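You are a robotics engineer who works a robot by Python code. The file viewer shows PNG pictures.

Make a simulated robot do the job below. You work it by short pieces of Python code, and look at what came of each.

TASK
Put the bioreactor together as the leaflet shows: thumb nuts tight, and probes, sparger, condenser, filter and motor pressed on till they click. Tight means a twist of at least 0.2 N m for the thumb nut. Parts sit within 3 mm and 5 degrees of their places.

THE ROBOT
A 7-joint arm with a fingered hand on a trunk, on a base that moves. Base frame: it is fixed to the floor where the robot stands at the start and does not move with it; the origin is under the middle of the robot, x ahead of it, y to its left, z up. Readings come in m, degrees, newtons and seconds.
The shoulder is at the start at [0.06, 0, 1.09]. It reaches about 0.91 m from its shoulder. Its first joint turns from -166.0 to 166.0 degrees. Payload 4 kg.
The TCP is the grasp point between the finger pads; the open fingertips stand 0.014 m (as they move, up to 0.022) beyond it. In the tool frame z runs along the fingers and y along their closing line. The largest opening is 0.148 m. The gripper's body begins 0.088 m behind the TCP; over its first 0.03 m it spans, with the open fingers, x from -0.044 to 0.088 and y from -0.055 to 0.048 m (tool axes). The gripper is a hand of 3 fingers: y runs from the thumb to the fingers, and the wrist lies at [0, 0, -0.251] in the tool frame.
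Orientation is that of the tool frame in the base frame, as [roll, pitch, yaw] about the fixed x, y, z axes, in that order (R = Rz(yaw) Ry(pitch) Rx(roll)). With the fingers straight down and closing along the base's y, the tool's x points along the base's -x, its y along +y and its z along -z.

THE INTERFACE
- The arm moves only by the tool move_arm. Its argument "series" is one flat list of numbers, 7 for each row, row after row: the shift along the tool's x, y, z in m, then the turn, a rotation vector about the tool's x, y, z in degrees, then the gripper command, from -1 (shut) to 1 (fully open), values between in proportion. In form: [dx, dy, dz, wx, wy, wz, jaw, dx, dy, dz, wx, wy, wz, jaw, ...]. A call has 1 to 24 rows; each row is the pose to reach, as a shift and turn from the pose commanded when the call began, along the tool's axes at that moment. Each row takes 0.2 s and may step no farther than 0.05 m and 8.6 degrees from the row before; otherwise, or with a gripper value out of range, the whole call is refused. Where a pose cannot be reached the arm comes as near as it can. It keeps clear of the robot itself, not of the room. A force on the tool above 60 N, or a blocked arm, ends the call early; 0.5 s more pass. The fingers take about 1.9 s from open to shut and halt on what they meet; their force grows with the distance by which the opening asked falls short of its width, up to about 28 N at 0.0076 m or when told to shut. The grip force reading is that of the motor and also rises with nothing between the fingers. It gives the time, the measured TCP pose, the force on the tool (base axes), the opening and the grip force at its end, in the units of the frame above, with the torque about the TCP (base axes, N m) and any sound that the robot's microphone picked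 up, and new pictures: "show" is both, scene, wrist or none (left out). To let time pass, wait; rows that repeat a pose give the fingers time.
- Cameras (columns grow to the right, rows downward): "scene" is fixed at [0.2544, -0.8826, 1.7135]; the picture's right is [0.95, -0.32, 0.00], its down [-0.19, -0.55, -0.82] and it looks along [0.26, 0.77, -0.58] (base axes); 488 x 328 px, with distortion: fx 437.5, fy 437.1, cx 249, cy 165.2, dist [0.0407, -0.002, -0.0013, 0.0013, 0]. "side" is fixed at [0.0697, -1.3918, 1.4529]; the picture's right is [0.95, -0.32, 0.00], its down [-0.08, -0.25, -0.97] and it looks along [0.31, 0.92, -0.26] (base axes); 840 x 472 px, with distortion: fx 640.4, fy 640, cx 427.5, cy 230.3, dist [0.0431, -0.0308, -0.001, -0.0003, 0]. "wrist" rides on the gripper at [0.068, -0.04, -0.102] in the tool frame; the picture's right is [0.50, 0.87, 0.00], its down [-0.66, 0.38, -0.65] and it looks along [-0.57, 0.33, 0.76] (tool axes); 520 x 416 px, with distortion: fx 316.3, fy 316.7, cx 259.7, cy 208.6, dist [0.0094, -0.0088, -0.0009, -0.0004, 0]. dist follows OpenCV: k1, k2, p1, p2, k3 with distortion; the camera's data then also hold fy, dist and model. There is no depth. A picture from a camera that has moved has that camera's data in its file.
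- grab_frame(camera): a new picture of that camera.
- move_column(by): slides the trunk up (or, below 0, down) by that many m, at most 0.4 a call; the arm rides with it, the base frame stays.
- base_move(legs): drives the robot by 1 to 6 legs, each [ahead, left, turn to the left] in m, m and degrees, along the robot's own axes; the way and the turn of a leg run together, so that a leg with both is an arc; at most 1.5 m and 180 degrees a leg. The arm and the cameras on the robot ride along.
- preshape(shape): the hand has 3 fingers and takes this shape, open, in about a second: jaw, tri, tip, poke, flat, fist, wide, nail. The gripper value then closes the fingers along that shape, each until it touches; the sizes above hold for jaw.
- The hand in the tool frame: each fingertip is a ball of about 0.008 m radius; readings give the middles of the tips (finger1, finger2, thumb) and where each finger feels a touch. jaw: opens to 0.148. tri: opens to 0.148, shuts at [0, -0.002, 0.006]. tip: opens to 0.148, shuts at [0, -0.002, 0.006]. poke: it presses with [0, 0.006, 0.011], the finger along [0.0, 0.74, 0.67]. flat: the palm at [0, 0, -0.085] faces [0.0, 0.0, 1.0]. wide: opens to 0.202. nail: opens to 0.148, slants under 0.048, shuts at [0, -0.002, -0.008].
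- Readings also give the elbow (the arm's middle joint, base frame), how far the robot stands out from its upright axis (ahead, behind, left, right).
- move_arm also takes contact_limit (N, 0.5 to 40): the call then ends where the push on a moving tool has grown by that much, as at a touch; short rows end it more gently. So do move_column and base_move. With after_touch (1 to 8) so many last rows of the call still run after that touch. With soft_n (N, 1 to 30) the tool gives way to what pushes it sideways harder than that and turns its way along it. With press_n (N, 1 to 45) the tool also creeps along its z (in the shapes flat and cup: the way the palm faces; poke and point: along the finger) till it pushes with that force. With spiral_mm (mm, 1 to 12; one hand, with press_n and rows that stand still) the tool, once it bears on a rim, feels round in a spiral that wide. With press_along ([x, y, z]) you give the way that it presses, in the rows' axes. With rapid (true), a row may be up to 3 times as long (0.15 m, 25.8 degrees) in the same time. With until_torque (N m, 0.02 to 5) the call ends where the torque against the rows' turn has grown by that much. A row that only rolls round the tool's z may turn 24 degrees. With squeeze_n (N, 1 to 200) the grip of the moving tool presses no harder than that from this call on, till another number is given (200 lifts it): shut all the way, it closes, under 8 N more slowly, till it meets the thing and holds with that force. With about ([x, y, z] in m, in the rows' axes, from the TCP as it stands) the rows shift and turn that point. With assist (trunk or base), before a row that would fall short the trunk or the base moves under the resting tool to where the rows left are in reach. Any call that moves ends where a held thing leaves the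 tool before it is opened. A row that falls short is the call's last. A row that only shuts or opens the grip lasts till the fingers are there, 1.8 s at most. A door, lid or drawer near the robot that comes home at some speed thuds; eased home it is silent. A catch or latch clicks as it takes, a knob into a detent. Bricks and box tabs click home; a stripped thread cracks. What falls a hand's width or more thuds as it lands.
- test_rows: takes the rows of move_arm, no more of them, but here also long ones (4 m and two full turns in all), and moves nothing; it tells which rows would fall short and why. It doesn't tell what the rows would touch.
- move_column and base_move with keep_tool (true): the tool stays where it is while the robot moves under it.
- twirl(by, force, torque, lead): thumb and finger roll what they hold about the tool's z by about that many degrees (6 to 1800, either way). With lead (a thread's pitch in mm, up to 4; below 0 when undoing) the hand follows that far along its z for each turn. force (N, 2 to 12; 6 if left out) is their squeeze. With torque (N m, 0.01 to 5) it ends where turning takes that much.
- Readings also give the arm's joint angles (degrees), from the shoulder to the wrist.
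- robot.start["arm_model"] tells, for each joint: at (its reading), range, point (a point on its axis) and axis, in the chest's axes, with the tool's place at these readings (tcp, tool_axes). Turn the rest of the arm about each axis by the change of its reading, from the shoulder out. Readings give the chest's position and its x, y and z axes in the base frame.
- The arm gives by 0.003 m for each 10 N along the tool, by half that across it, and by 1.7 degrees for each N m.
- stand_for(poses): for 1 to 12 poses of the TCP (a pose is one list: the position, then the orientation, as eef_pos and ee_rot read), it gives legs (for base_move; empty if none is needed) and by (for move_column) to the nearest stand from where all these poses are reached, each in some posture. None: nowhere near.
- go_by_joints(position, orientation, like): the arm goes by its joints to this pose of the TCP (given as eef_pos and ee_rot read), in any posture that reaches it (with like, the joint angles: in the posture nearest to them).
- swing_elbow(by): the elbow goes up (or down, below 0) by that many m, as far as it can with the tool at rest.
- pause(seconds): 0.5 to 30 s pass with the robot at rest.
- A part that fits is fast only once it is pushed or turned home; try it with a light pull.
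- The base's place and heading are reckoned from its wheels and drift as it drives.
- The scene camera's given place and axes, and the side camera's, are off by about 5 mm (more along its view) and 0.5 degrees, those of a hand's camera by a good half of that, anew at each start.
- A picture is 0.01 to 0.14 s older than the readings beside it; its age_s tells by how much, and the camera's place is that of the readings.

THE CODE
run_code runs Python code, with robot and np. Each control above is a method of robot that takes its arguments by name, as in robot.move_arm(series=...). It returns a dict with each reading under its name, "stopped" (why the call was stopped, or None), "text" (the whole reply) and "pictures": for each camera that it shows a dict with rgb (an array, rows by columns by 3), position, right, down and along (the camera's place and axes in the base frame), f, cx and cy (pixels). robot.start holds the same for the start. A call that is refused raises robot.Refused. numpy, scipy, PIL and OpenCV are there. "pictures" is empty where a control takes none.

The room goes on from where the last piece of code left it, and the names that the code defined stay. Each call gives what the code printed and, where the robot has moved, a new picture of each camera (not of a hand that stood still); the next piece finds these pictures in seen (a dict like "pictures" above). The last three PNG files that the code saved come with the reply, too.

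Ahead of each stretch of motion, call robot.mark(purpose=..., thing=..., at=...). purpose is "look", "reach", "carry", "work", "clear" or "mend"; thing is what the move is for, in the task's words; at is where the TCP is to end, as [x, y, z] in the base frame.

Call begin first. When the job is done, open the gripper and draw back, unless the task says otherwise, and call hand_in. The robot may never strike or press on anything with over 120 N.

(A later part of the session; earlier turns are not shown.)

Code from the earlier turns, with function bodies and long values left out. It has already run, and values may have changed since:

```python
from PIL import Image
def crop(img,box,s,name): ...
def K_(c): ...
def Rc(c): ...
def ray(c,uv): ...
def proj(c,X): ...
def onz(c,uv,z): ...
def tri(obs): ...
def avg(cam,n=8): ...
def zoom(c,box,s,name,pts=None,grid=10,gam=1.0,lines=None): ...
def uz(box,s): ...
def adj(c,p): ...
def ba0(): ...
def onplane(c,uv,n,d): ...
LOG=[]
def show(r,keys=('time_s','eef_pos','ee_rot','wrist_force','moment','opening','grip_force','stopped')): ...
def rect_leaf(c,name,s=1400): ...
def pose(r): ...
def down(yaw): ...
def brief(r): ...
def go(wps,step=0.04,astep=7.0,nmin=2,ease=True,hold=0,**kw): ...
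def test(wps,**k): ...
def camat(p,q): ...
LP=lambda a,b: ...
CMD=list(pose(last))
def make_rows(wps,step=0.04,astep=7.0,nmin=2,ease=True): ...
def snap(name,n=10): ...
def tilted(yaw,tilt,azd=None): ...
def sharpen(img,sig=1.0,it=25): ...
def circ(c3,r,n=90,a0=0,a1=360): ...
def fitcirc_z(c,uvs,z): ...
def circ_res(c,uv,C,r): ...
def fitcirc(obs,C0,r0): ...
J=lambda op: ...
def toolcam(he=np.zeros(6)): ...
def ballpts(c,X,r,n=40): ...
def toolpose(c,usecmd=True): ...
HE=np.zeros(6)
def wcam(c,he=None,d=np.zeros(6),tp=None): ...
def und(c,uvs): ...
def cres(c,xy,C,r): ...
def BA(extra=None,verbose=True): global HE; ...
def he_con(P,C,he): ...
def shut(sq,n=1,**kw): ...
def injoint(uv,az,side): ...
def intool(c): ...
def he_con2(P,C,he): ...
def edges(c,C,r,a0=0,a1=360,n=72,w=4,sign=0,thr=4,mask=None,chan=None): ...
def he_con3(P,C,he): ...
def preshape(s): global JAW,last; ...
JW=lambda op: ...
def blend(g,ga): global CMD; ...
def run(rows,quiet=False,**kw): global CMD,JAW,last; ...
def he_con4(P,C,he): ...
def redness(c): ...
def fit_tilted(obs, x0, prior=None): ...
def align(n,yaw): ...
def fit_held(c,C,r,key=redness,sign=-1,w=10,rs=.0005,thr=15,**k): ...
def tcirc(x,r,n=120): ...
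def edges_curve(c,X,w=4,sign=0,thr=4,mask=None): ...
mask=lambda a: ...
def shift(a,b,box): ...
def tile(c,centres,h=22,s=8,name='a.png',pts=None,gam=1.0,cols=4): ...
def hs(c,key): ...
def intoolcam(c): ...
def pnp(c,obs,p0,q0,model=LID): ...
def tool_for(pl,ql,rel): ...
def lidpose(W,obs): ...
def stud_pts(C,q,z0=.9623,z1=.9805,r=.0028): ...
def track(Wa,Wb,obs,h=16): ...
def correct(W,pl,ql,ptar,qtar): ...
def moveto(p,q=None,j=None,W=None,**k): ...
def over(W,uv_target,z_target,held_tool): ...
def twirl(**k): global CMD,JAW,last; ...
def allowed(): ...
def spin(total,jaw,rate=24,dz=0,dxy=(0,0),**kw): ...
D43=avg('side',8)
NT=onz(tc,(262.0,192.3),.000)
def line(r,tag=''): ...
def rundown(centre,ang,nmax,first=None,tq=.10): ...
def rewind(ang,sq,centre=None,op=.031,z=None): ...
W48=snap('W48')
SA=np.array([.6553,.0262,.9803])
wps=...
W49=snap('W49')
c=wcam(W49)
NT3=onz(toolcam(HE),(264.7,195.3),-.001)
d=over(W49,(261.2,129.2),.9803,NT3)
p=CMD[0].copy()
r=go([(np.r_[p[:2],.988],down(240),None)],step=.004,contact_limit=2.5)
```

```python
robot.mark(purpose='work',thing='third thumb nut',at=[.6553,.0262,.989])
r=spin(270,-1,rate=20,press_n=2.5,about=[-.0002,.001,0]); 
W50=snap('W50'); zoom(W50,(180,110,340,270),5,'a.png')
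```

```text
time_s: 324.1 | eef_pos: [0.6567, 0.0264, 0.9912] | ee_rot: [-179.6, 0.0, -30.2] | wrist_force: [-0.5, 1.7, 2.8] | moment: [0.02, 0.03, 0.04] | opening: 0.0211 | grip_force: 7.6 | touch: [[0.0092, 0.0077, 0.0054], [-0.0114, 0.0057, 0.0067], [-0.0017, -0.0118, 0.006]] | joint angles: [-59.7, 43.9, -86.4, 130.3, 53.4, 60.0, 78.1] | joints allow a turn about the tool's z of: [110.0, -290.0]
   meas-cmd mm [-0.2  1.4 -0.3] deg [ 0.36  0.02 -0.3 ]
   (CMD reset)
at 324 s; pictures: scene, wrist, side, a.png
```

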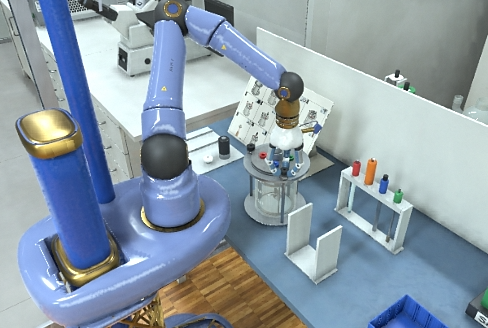

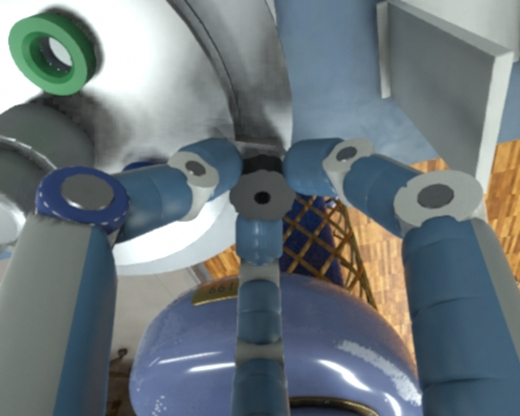

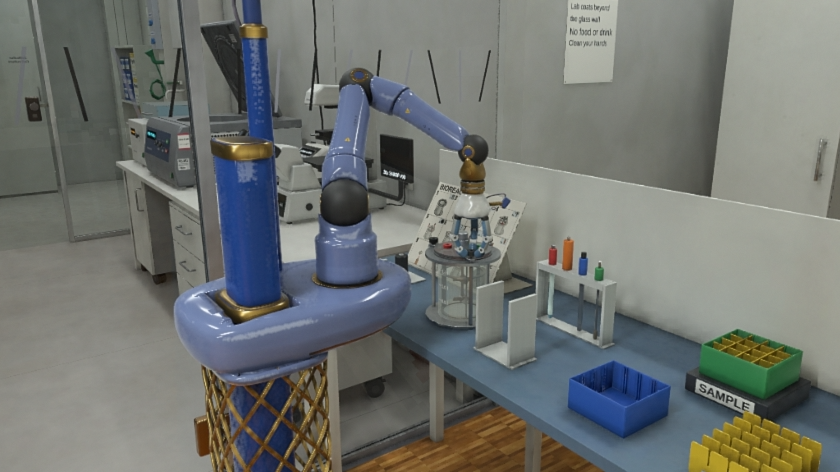

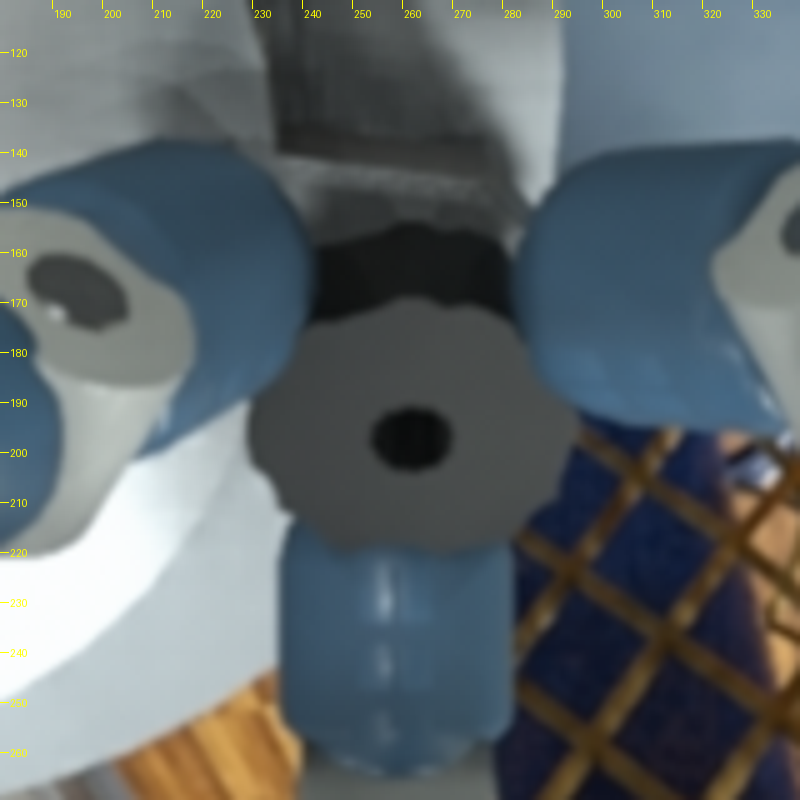

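```python
cen=np.array([.6558,.0262])
for i in range(4):
    r=rewind(270,8,cen,z=.9925-.00075*(i+1)); line(r,'rewind')
    if r['stopped']: break
    r=spin(270,-1,rate=22,dz=.00075,until_torque=.10,quiet=True); line(r,f'stroke {i}')
    if r['stopped']: break
```

```text
rewind 329.2 [0.6558, 0.026, 0.9916] yaw -120.0 F [0.6, -0.7, 0.6] M [0.03, -0.02, -0.02] grip 6.2 j [ -20  -31 -151] None
stroke 0 332.4 [0.6561, 0.0263, 0.9897] yaw -30.1 F [0.1, 1.8, 0.3] M [0.02, 0.0, 0.06] grip 8.1 j [-59 -86  78] None
rewind 337.3 [0.6561, 0.0257, 0.9902] yaw -120.1 F [-0.1, -0.8, 0.4] M [-0.01, 0.02, 0.01] grip 5.0 j [ -20  -31 -150] None
stroke 1 340.6 [0.6557, 0.0254, 0.9891] yaw -30.1 F [0.8, 2.1, 0.3] M [0.01, 0.01, 0.06] grip 5.9 j [-60 -86  78] None
rewind 345.8 [0.6555, 0.0257, 0.9896] yaw -120.0 F [-0.2, -0.8, 0.0] M [-0.02, 0.03, 0.03] grip 5.6 j [ -19  -30 -150] None
stroke 2 349.0 [0.6559, 0.0258, 0.9889] yaw -30.2 F [0.0, -0.1, 0.3] M [0.01, 0.01, 0.05] grip 5.5 j [-59 -85  79] None
rewind 354.3 [0.6567, 0.0262, 0.9894] yaw -120.1 F [-0.6, -0.2, -0.3] M [-0.02, 0.04, -0.02] grip 6.4 j [ -20  -30 -151] None
stroke 3 357.6 [0.6567, 0.0265, 0.989] yaw -30.2 F [0.6, 0.4, 0.1] M [-0.01, 0.04, -0.01] grip 5.4 j [-60 -85  79] None
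at 358 s; pictures: scene, wrist, side
```

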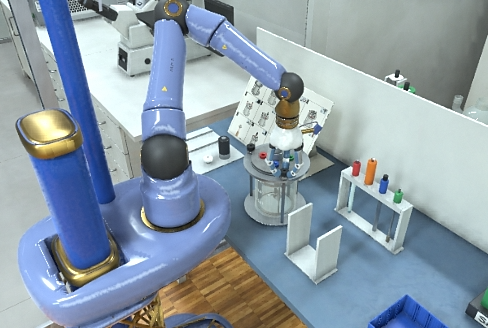

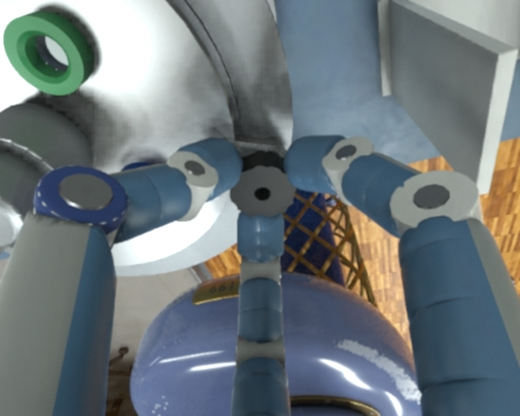

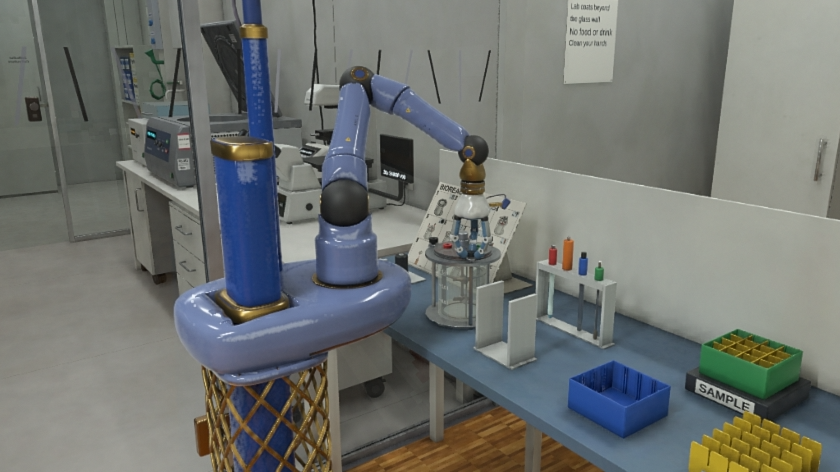

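```python
r=rewind(270,20,cen,z=.9892); line(r,'rewind')
r=spin(270,-1,rate=12,dz=.0005,until_torque=.15,quiet=False); line(r,'stroke')
D=avg('side',8)
for k,b in dict(blue=(454,246,468,255),green=(470,242,485,252),hub=(454,228,472,246),red=(440,240,455,251)).items(): print(k,shift(D43,D,b))
```

```text
rewind 362.9 [0.6564, 0.0253, 0.9891] yaw -120.1 F [-0.4, -1.2, 0.7] M [-0.02, 0.0, -0.01] grip 13.9 j [ -18  -28 -150] None
time_s: 367.0 | eef_pos: [0.6552, 0.028, 0.9877] | ee_rot: [-179.8, 0.3, 54.7] | wrist_force: [-1.0, 0.5, 0.1] | moment: [0.01, 0.01, 0.13] | opening: 0.0209 | grip_force: 20.4 | touch: [[0.0113, 0.0068, 0.0049], [-0.0107, 0.0056, 0.0053], [-0.0007, -0.0115, 0.0056]] | joint angles: [-50.9, 23.8, -67.9, 130.4, 31.9, 45.2, 13.3] | joints allow a turn about the tool's z of: [190.0, -210.0] | stopped in row 17: the torque grew by the amount asked; the commanded pose is now the measured one
   meas-cmd mm [-0.6  1.9 -1. ] deg [ 0.17  0.24 84.83]
   (CMD reset)
stroke 367.0 [0.6552, 0.028, 0.9877] yaw 54.7 F [-1.0, 0.5, 0.1] M [0.01, 0.01, 0.13] grip 20.4 j [-51 -68  13] stopped in row 17: the torque grew by the amount asked; the commanded pose is now the measured one
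blue [-2.86  0.01]
green [0.54 0.84]
hub [ 0.86 -0.63]
red [0.58 0.47]
at 367 s; pictures: scene, wrist, side
```

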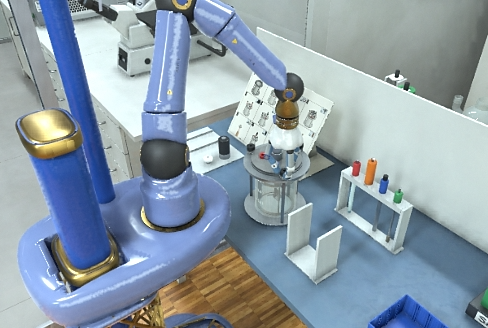

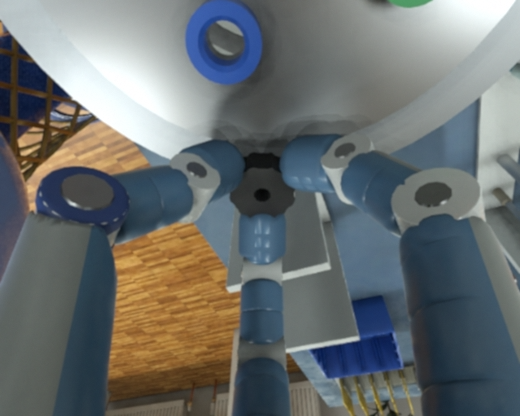

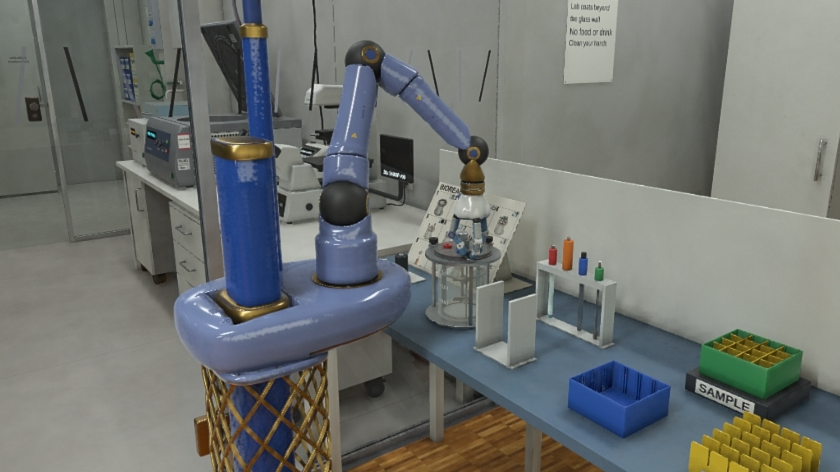

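```python
W51=snap('W51')
rows=[[0,0,0,0,0,3.5*(i+1),-1] for i in range(20)]
r=run(rows,until_torque=.17,squeeze_n=26)
W52=snap('W52')
a=zoom(W51,(200,130,330,250),5,None); b=zoom(W52,(200,130,330,250),5,None)
im=Image.new('RGB',(1300,600)); im.paste(a,(0,0)); im.paste(b,(650,0)); im.save('a.png')
```

```text
time_s: 372.6 | eef_pos: [0.653, 0.0232, 0.9875] | ee_rot: [-179.9, 0.2, 8.7] | wrist_force: [-1.2, -5.3, 0.2] | moment: [0.05, -0.02, 0.29] | opening: 0.0219 | grip_force: 26.3 | touch: [[0.0108, 0.0072, 0.0056], [-0.0088, 0.0043, 0.0039], [0.0012, -0.0135, 0.0047]] | joint angles: [-56.7, 32.5, -78.0, 130.8, 42.7, 50.8, 48.7] | joints allow a turn about the tool's z of: [150.0, -260.0] | stopped in row 14: the torque grew by the amount asked; the commanded pose is now the measured one
   meas-cmd mm [-2.2 -4.8 -0.2] deg [ 0.31 -0.11 24.  ]
   (CMD reset)
at 373 s; pictures: scene, wrist, side, a.png
```

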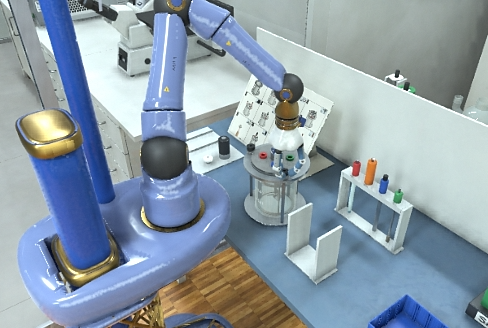

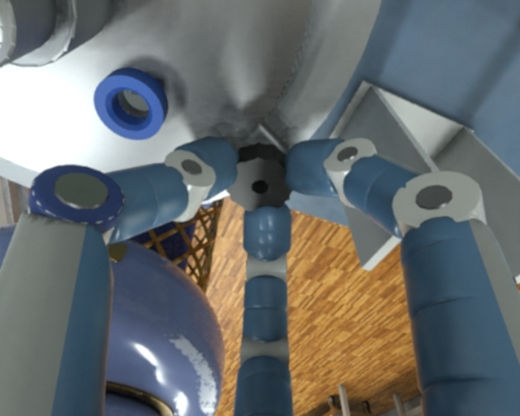

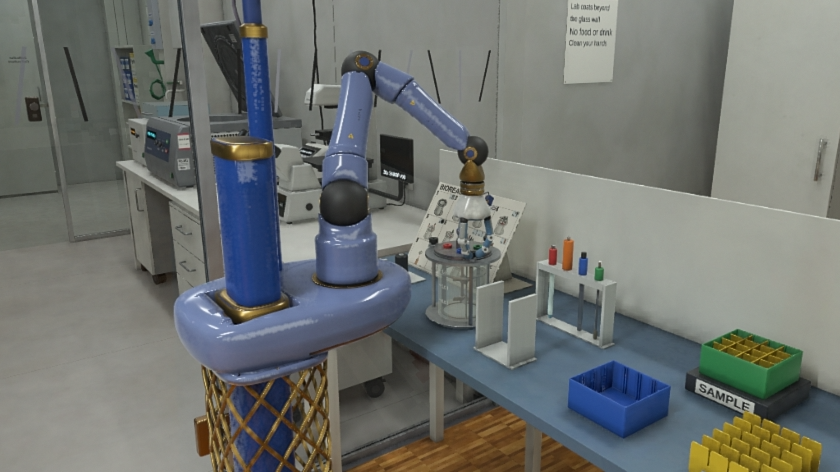

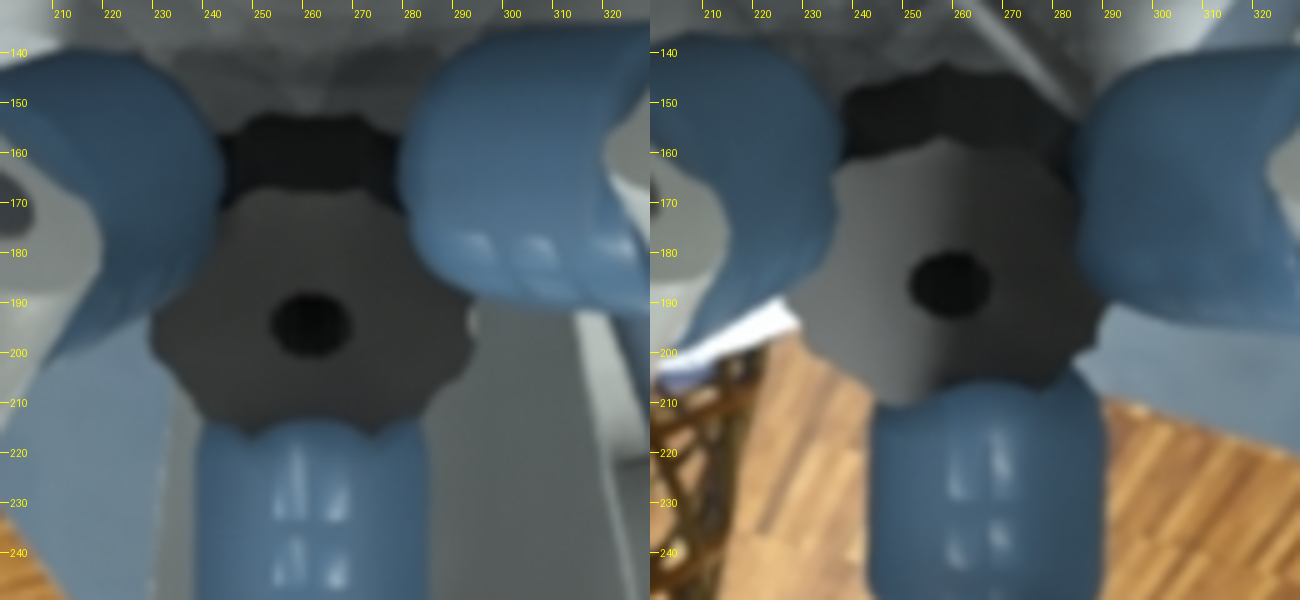

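```python
robot.mark(purpose='clear',thing='third thumb nut',at=[.655,.026,1.04])
r=run([[0,0,0,0,0,0,J(.038)]],quiet=True); line(r)
robot.mark(purpose='reach',thing='first thumb nut',at=[.6082,.179,.989])
wps=[([.655,.026,1.02],down(22),J(.04)),([.625,.09,1.058],down(85),None),([.6084,.1787,1.025],down(165),None)]
r=go(wps,step=.03,astep=7.8)
W53=snap('W53'); c=wcam(W53); SB=np.array([.6086,.1787,.989])
zoom(W53,(180,70,340,230),6,'a.png',pts=proj(c,circ(SB,.0128,24)))
D=avg('side',8)
for k,b in dict(base=(425,305,450,328),flange=(424,248,440,262),fl2=(485,248,503,262),green=(470,242,485,252),blue=(454,246,468,255)).items(): print(k,shift(D43,D,b))
```

```text
374.8 [0.6529, 0.0233, 0.9876] yaw 9.0 F [0.0, -0.8, 0.4] M [0.0, -0.01, -0.01] grip 0.1 j [-56 -78  48] None
time_s: 379.8 | eef_pos: [0.6097, 0.1803, 1.0238] | ee_rot: [-179.6, 0.0, 164.3] | wrist_force: [-0.2, 0.5, -0.3] | moment: [-0.03, 0.02, 0.01] | opening: 0.0391 | grip_force: 0.1 | joint angles: [-70.1, 14.9, -56.9, 124.6, 16.5, 48.7, -54.4] | joints allow a turn about the tool's z of: [270.0, -130.0]
   meas-cmd mm [ 1.3  1.6 -1.2] deg [-0.39  0.11 -0.7 ]
base [0.02 0.04]
flange [0.09 0.07]
fl2 [-0.03 -0.01]
green [-0.15 -0.11]
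blue [-0.48  0.19]
at 380 s; pictures: scene, wrist, side, a.png
```

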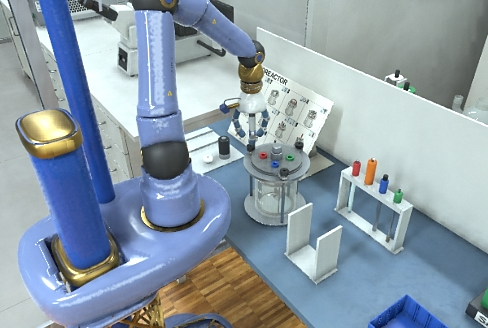

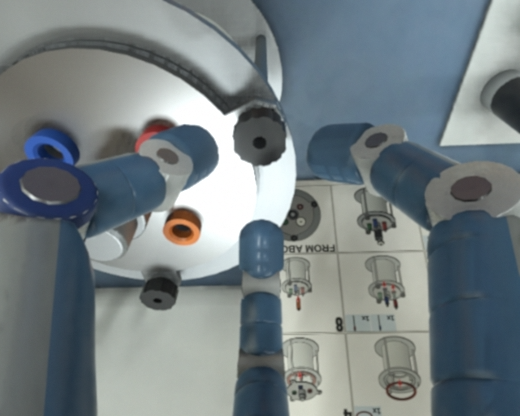

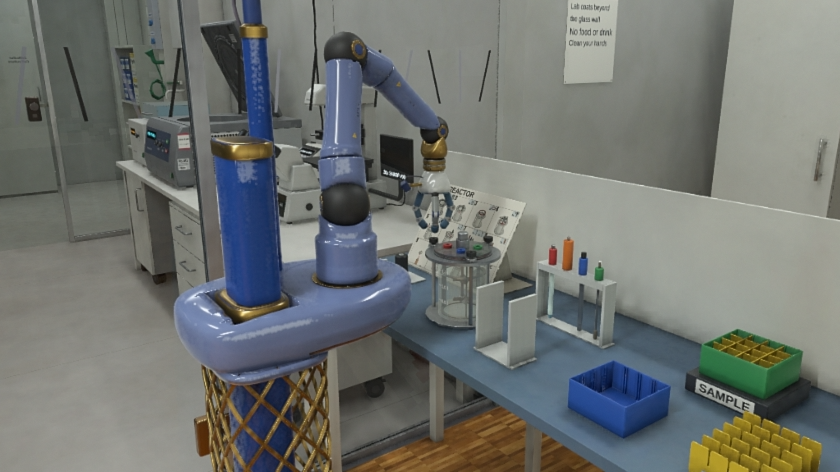

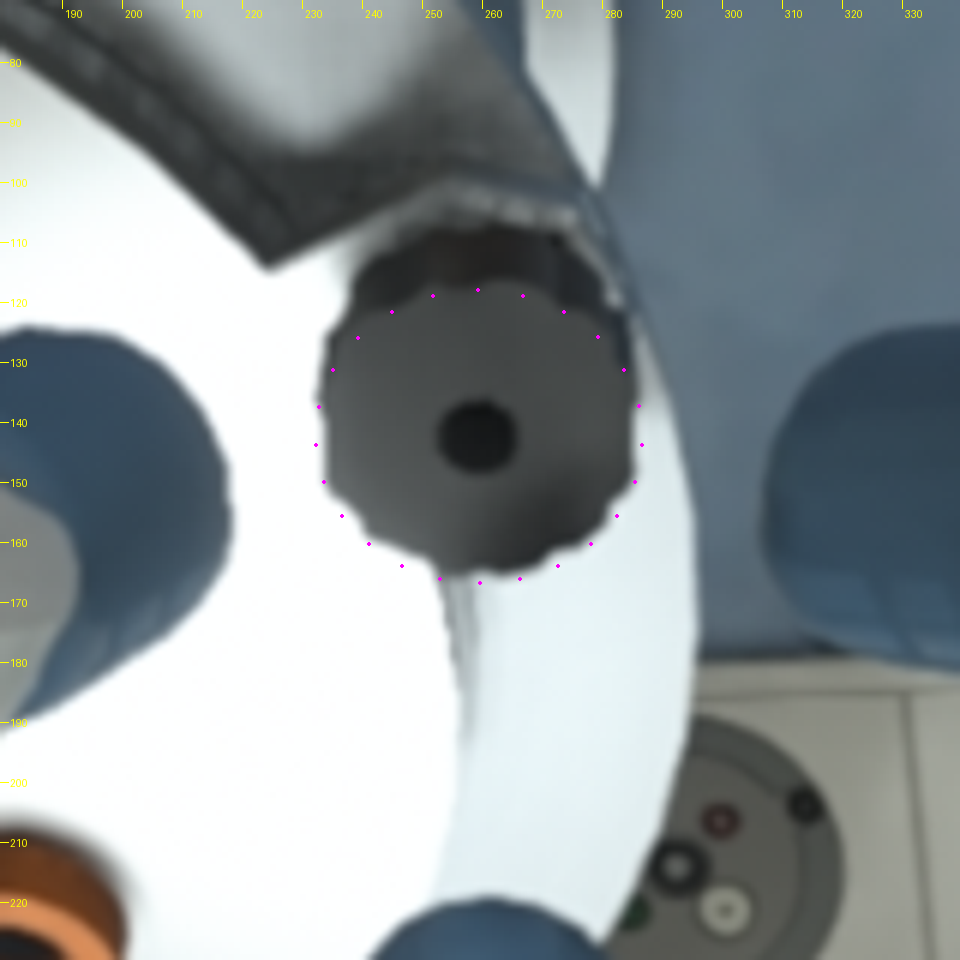

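```python
d=over(W53,(259.1,142.3),.9885,np.zeros(3))
p=CMD[0].copy(); p[:2]+=d[:2]; p[2]=.989-(toolpose(W53)[0][2]-CMD[0][2])
r=go([(p,down(165),J(.036))],step=.015)
r=shut(26); print(r['fingertips'])
robot.mark(purpose='work',thing='first thumb nut',at=list(p))
rows=[[0,0,0,0,0,6*(i+1),-1] for i in range(24)]
r=run(rows,until_torque=.15)
```

```text
target [0.6082 0.1784 0.9885] held [0.6096 0.1801 1.0241] d mm [-1.4 -1.7]
time_s: 380.8 | eef_pos: [0.6085, 0.1788, 0.9893] | ee_rot: [-179.7, -0.2, 164.8] | wrist_force: [0.5, 0.5, 0.7] | moment: [0.01, 0.04, 0.01] | opening: 0.0352 | grip_force: 0.0 | joint angles: [-65.2, 19.2, -52.3, 127.3, 22.2, 43.3, -60.0] | joints allow a turn about the tool's z of: [270.0, -130.0]
   meas-cmd mm [ 1.  1. -0.] deg [-0.24  0.27 -0.2 ]
time_s: 382.3 | eef_pos: [0.6114, 0.1776, 0.9892] | ee_rot: [-179.7, -0.2, 164.7] | wrist_force: [0.3, -1.8, 0.2] | mean force: [0.06, -0.88, 0.17] | moment: [-0.01, 0.04, -0.01] | opening: 0.0192 | grip_force: 21.3 | touch: [[0.0109, 0.0064, 0.0055], [-0.0099, 0.0067, 0.0048], [0.0013, -0.0117, 0.0068]] | joint angles: [-65.0, 19.3, -52.2, 127.3, 22.3, 43.1, -60.1] | joints allow a turn about the tool's z of: [270.0, -130.0]
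   meas-cmd mm [ 3.6 -0.4 -0.1] deg [-0.17  0.19 -0.24]
[[0.0147, 0.0084, 0.005], [-0.015, 0.0081, 0.0044], [0.0003, -0.0162, 0.0061]]
time_s: 383.6 | eef_pos: [0.6117, 0.175, 0.9884] | ee_rot: [-179.7, -0.1, 147.6] | wrist_force: [3.5, -2.5, 1.0] | moment: [0.01, 0.01, 0.2] | opening: 0.0188 | grip_force: 26.3 | touch: [[0.0149, 0.0049, 0.0049], [-0.0065, 0.0083, 0.0056], [0.0018, -0.0126, 0.0054]] | joint angles: [-67.8, 20.9, -56.3, 127.4, 25.3, 43.8, -46.1] | joints allow a turn about the tool's z of: [260.0, -140.0] | stopped in row 5: the torque grew by the amount asked; the commanded pose is now the measured one
   meas-cmd mm [ 3.4 -2.9 -0.9] deg [  0.38   0.41 126.73]
   (CMD reset)
at 384 s; pictures: scene, wrist, side
```

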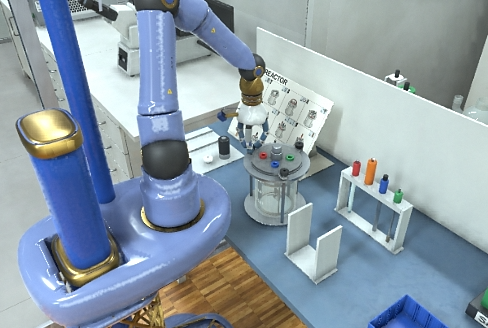

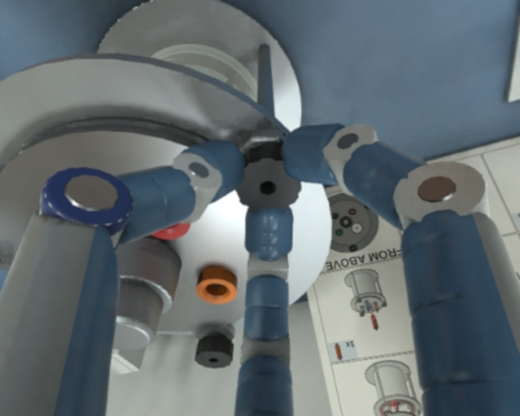

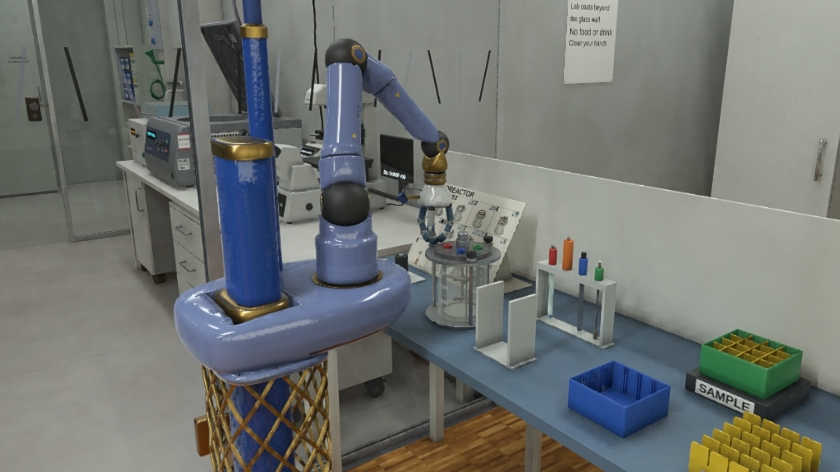

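```python
W54=snap('W54')
dv=CMD[1].inv().apply([-.002,.002,0])
rows=[[*(dv*min(1,(i+1)/5)),0,0,3*(i+1),-1] for i in range(20)]
r=run(rows,until_torque=.11)
W55=snap('W55')
a=zoom(W54,(200,130,330,250),5,None); b=zoom(W55,(200,130,330,250),5,None)
im=Image.new('RGB',(1300,600)); im.paste(a,(0,0)); im.paste(b,(650,0)); im.save('a.png')
```

```text
time_s: 384.6 | eef_pos: [0.6114, 0.1745, 0.9884] | ee_rot: [-179.5, -0.1, 144.6] | wrist_force: [-0.3, -1.8, 1.1] | moment: [0.0, 0.05, 0.29] | opening: 0.0188 | grip_force: 26.0 | touch: [[0.0151, 0.0058, 0.0061], [-0.0077, 0.0062, 0.0053], [0.0025, -0.011, 0.0052]] | joint angles: [-67.9, 21.1, -56.5, 127.3, 25.6, 44.1, -43.6] | joints allow a turn about the tool's z of: [250.0, -150.0] | stopped in row 3: the torque grew by the amount asked; the commanded pose is now the measured one
   meas-cmd mm [ 1.7 -2.5  0. ] deg [ 0.17  0.39 57.  ]
   (CMD reset)
at 385 s; pictures: scene, wrist, side, a.png
```

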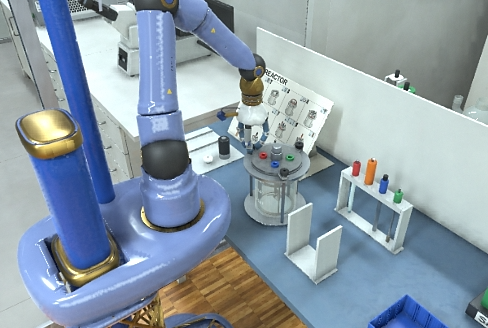

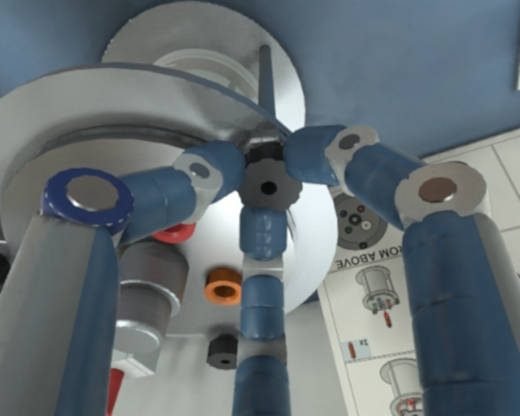

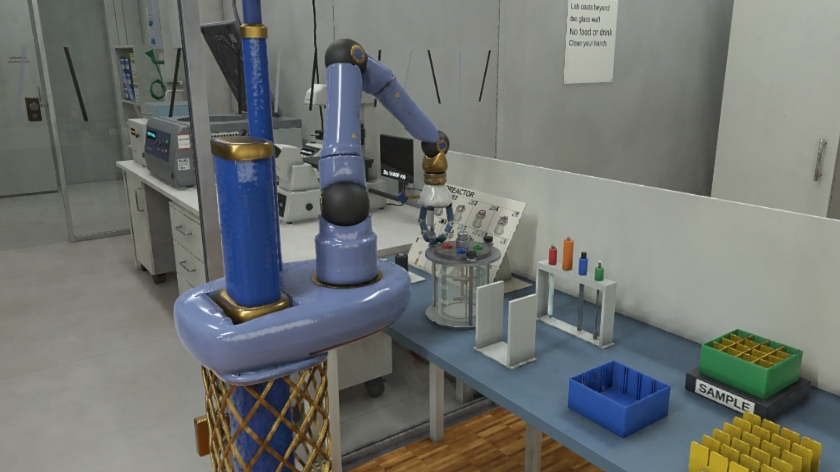

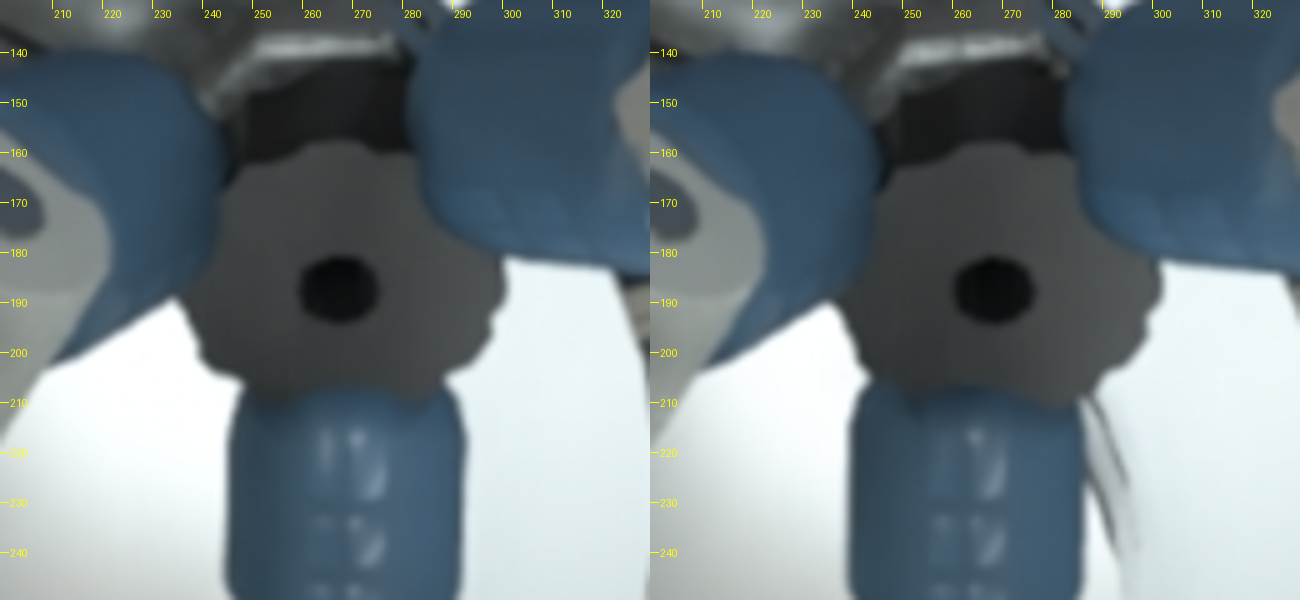

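```python
robot.mark(purpose='clear',thing='first thumb nut',at=[.609,.178,1.03])
r=run([[0,0,0,0,0,0,J(.038)]],quiet=True); line(r)
robot.mark(purpose='reach',thing='second thumb nut',at=[.7517,.139,.989])
wps=[([.610,.177,1.02],None,J(.04)),([.675,.172,1.05],down(150),None),([.7517,.139,1.022],down(155),None)]
r=go(wps,step=.03,astep=7.8)
W56=snap('W56'); c=wcam(W56); SC=np.array([.7517,.139,.9885])
zoom(W56,(180,70,340,230),6,'a.png',pts=proj(c,circ(SC,.0128,24)))
```

```text
385.9 [0.6117, 0.1748, 0.9881] yaw 144.1 F [-1.4, 0.3, 0.6] M [-0.01, -0.02, 0.03] grip 0.1 j [-68 -57 -43] None
time_s: 388.0 | eef_pos: [0.7503, 0.1388, 1.0207] | ee_rot: [-180.0, -0.3, 154.7] | wrist_force: [0.7, 0.1, 0.6] | moment: [-0.02, -0.01, -0.02] | opening: 0.0402 | grip_force: 0.1 | joint angles: [-41.2, 32.7, -49.5, 102.4, 28.8, 58.8, -67.2] | joints allow a turn about the tool's z of: [270.0, -120.0]
   meas-cmd mm [-1.4 -0.2 -1.3] deg [ 0.13  0.27 -0.3 ]
at 388 s; pictures: scene, wrist, side, a.png
```

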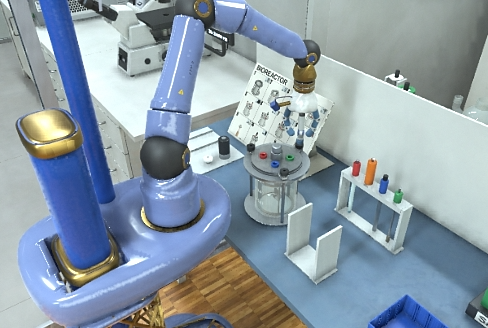

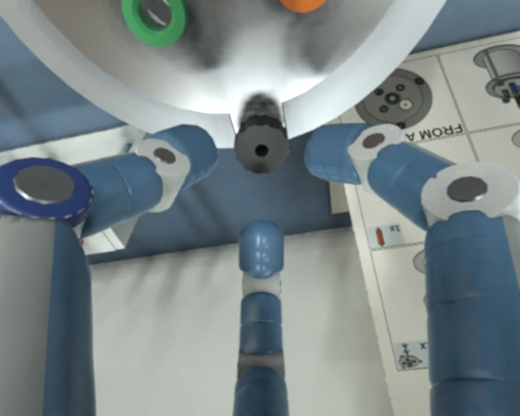

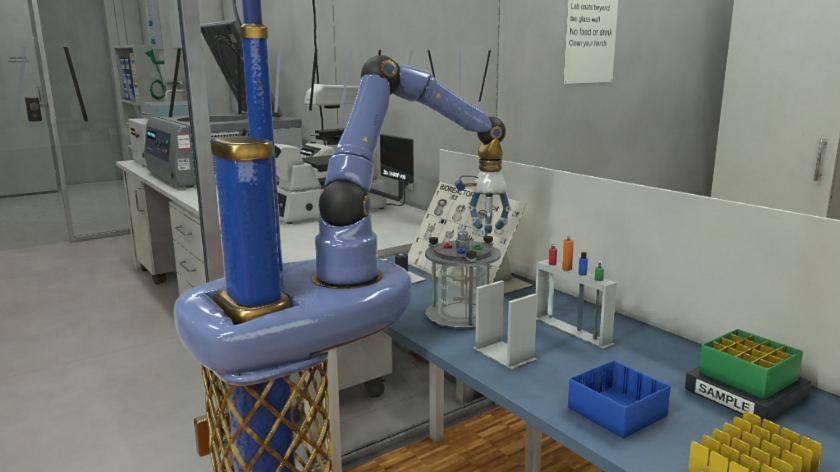

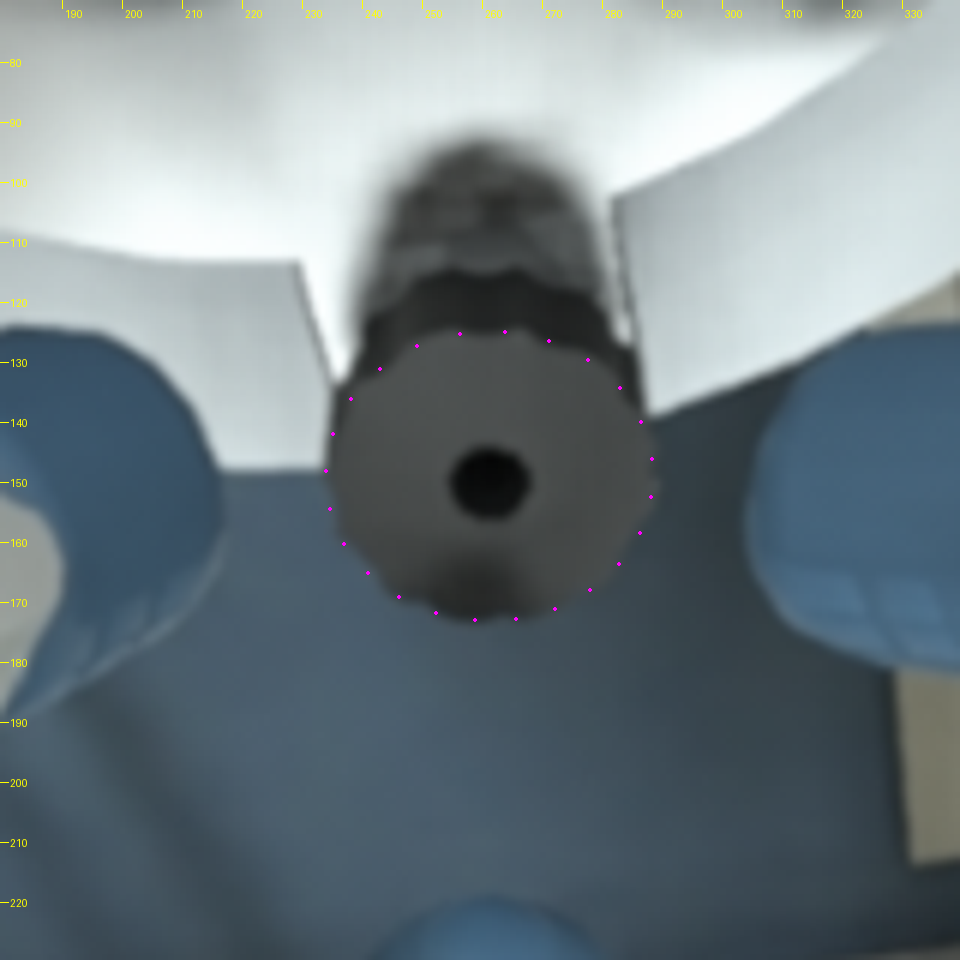

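```python
d=over(W56,(261.2,150.1),.9885,np.zeros(3))
p=CMD[0].copy(); p[:2]+=d[:2]; p[2]=.989-(toolpose(W56)[0][2]-CMD[0][2])
r=go([(p,down(155),J(.036))],step=.015)
r=shut(26); print(r['fingertips'])
robot.mark(purpose='work',thing='second thumb nut',at=list(p))
rows=[[0,0,0,0,0,3.5*(i+1),-1] for i in range(24)]
r=run(rows,until_torque=.30)
```

```text
target [0.7516 0.139  0.9885] held [0.7509 0.139  1.0213] d mm [0.7 0. ]
time_s: 389.0 | eef_pos: [0.7526, 0.1391, 0.9892] | ee_rot: [-180.0, -0.2, 154.6] | wrist_force: [0.0, 0.5, 0.1] | moment: [-0.03, 0.02, 0.0] | opening: 0.0334 | grip_force: 0.0 | joint angles: [-40.2, 35.9, -48.3, 104.3, 32.4, 55.0, -69.9] | joints allow a turn about the tool's z of: [270.0, -180.0]
   meas-cmd mm [0.8 0.2 0.1] deg [ 0.09  0.18 -0.4 ]
time_s: 390.1 | eef_pos: [0.7521, 0.1388, 0.9887] | ee_rot: [-180.0, -0.2, 154.6] | wrist_force: [-1.8, -1.3, 0.4] | mean force: [-0.46, -0.61, 0.32] | moment: [-0.03, 0.03, -0.1] | opening: 0.019 | grip_force: 26.2 | touch: [[0.0106, 0.0065, 0.0047], [-0.0109, 0.006, 0.0063], [-0.0011, -0.0127, 0.0055]] | joint angles: [-40.3, 35.9, -48.3, 104.4, 32.4, 54.9, -69.9] | joints allow a turn about the tool's z of: [270.0, -180.0]
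   meas-cmd mm [ 0.1 -0.2 -0.4] deg [ 0.06  0.13 -0.28]
[[0.0151, 0.009, 0.005], [-0.0149, 0.0076, 0.0058], [-0.0005, -0.0169, 0.0066]]
time_s: 392.6 | eef_pos: [0.7517, 0.1379, 0.9885] | ee_rot: [-179.7, 0.0, 133.0] | wrist_force: [-0.7, -0.4, 0.0] | moment: [0.03, 0.04, 0.31] | opening: 0.0192 | grip_force: 26.1 | touch: [[0.0115, 0.0053, 0.0048], [-0.0098, 0.0078, 0.0047], [-0.0002, -0.011, 0.0041]] | joint angles: [-42.8, 37.7, -52.2, 104.5, 35.4, 56.0, -50.5] | joints allow a turn about the tool's z of: [240.0, -200.0] | stopped in row 7: the torque grew by the amount asked; the commanded pose is now the measured one
   meas-cmd mm [-0.3 -1.  -0.6] deg [-0.05  0.2  62.2 ]
   (CMD reset)
at 393 s; pictures: scene, wrist, side
```

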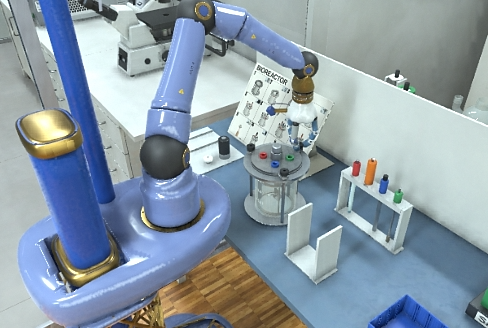

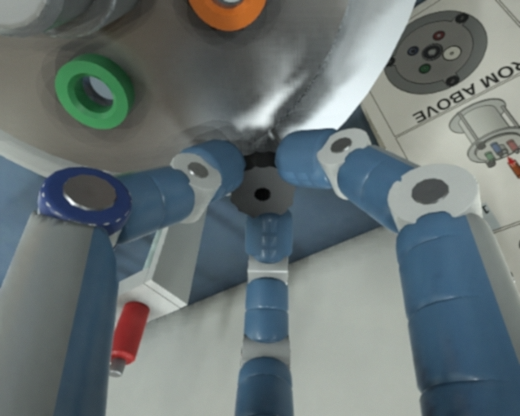

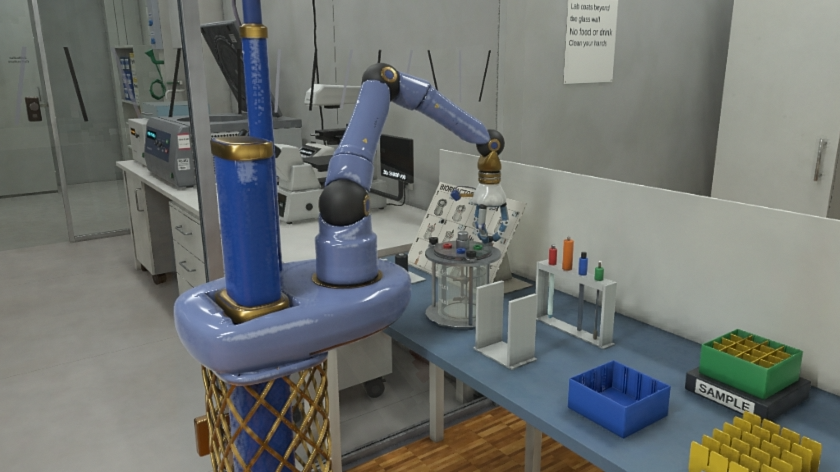

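```python
G=np.array([0.9127,-0.1457,0.989])
wps=[([.7517,.138,1.025],None,J(.04)),([.81,-.02,1.075],down(112),None),([G[0]-.004,G[1]+.004,1.04],down(95),J(.042))]
test(wps+[([G[0],G[1],.97],None,None),([G[0],G[1],1.14],None,None)],step=.046)
robot.mark(purpose='clear',thing='second thumb nut',at=[.7517,.138,1.025])
r=run([[0,0,0,0,0,0,J(.038)]],quiet=True); line(r)
robot.mark(purpose='reach',thing='green sparger',at=[G[0],G[1],.972])
r=go(wps,step=.04)
W57=snap('W57'); c=wcam(W57)
zoom(W57,(150,20,370,240),4,'a.png',pts=proj(c,[G,G-[0,0,.014],G-[0,0,.042]]))
```

```text
21 every row is in reach
fingertips at the last pose, as now bent (base frame): [[0.912, -0.158, 1.145], [0.897, -0.156, 1.14], [0.902, -0.148, 1.135]]
   (CMD reset)
 399.9 [0.7456, 0.1245, 0.9966] yaw 131.9 F [3.4, -9.2, 20.7] M [0.3, -0.01, -0.06] grip 0.1 j [-43 -53 -50] None
time_s: 403.0 | eef_pos: [0.9153, -0.1285, 1.0315] | ee_rot: [179.8, 0.0, 95.5] | wrist_force: [0.7, -0.6, 0.0] | moment: [0.01, -0.01, 0.04] | opening: 0.0426 | grip_force: 0.1 | joint angles: [3.5, 57.5, -53.7, 59.2, 43.6, 80.9, -36.6] | joints allow a turn about the tool's z of: [210.0, -150.0]
   meas-cmd mm [ 6.6 13.2 -8.5] deg [ 0.02 -0.2   0.5 ]
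   (CMD reset)
at 403 s; pictures: scene, wrist, side, a.png
```

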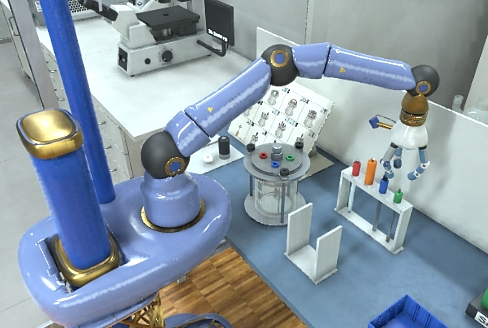

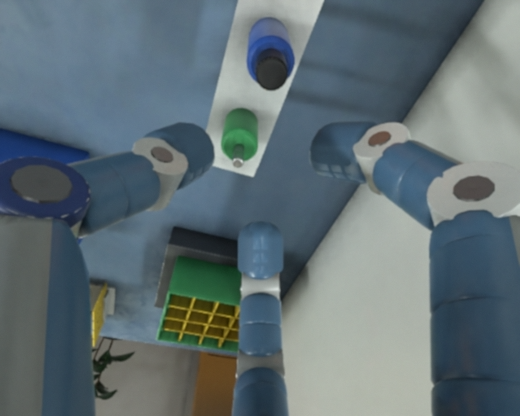

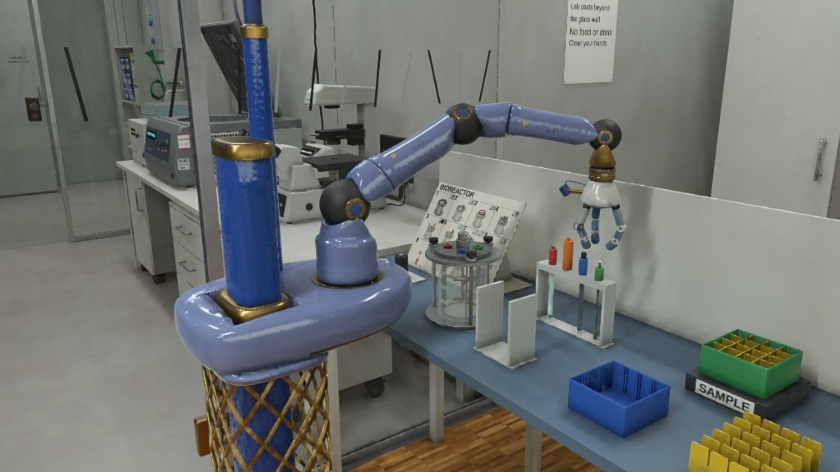

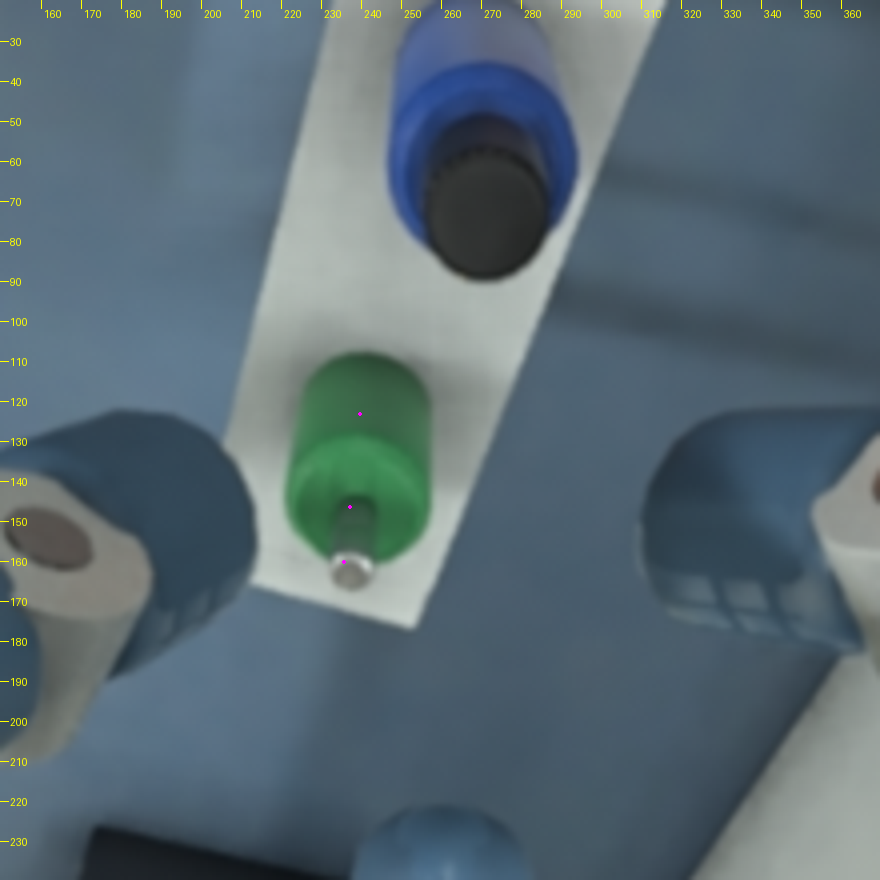

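```python
print(LOG[-2]); print('-----'); print(LOG[-1])
D2=avg('side',8)
for k,b in dict(base=(425,305,450,328),flange=(424,248,440,262),fl2=(485,248,503,262),green=(470,242,485,252),blue=(454,246,468,255),nutB=(426,234,441,246),nutA=(464,248,480,261),rack=(535,255,560,275),redp=(546,242,560,266),orange=(562,235,575,270)).items(): print(k,shift(D,D2,b),shift(D43,D2,b))
a=zoom(D,(410,215,520,335),6,None); b=zoom(D2,(410,215,520,335),6,None)
im=Image.new('RGB',(1320,720)); im.paste(a,(0,0)); im.paste(b,(660,0)); im.save('a.png')
```

```text
time_s: 399.9
eef_pos: [0.7456, 0.1245, 0.9966]
ee_rot: [-179.5, -0.1, 131.9]
wrist_force: [3.4, -9.2, 20.7]
mean force: [1.47, -5.13, 9.58]
moment: [0.3, -0.01, -0.06]
opening: 0.0403
grip_force: 0.1
shape: tip
fingertips: [[0.018, 0.0102, 0.0006], [-0.0231, 0.0133, 0.0061], [0.0001, -0.0267, 0.0061]]
touch: [[0.0138, 0.0099, 0.0102], -, -]
joint angles: [-42.9, 36.2, -53.3, 105.7, 34.3, 56.4, -50.3]
elbow: [0.4639, 0.1482, 1.4015]
joints allow a turn about the tool's z of: [250.0, -200.0]
trunk travel left (down, up): [-0.579, 0.011]
robot x, y, heading: [0.2701, -0.0415, 16.8]
stands out: [0.562, 0.334, 0.327, 0.3]
chest position: [0.2726, -0.0412, 1.1428]
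chest axes: [[0.9567, 0.291, 0.0011], [-0.291, 0.9567, 0.0009], [-0.0008, -0.0011, 1.0]]
-----
time_s: 403.0
eef_pos: [0.9153, -0.1285, 1.0315]
ee_rot: [179.8, 0.0, 95.5]
wrist_force: [0.7, -0.6, 0.0]
moment: [0.01, -0.01, 0.04]
opening: 0.0426
grip_force: 0.1
shape: tip
fingertips: [[0.0244, 0.015, 0.0061], [-0.0255, 0.0145, 0.0059], [0.0003, -0.0291, 0.0066]]
joint angles: [3.5, 57.5, -53.7, 59.2, 43.6, 80.9, -36.6]
elbow: [0.6197, 0.0208, 1.3058]
joints allow a turn about the tool's z of: [210.0, -150.0]
trunk travel left (down, up): [-0.579, 0.011]
robot x, y, heading: [0.2701, -0.0414, 16.8]
stands out: [0.642, 0.334, 0.328, 0.339]
chest position: [0.274, -0.0404, 1.1426]
chest axes: [[0.9566, 0.2914, 0.0], [-0.2914, 0.9566, 0.0], [0.0, 0.0, 1.0]]
base [ 0.02 -0.02] [0.03 0.01]
flange [0.02 0.01] [0.12 0.13]
fl2 [-0.53  0.51] [-0.57  0.49]
green [0.22 0.15] [ 0.08 -0.01]
blue [ 0.2 -0.1] [-0.11  0.01]
nutB [-0.    0.07] [ 0.28 -0.03]
nutA [-0.01  0.01] None
rack [0.1  0.15] [0.11 0.2 ]
redp [-0.09 -0.07] [-0.05 -0.12]
orange [0.02 0.02] [ 0.02 -0.01]
at 403 s; pictures: a.png
```

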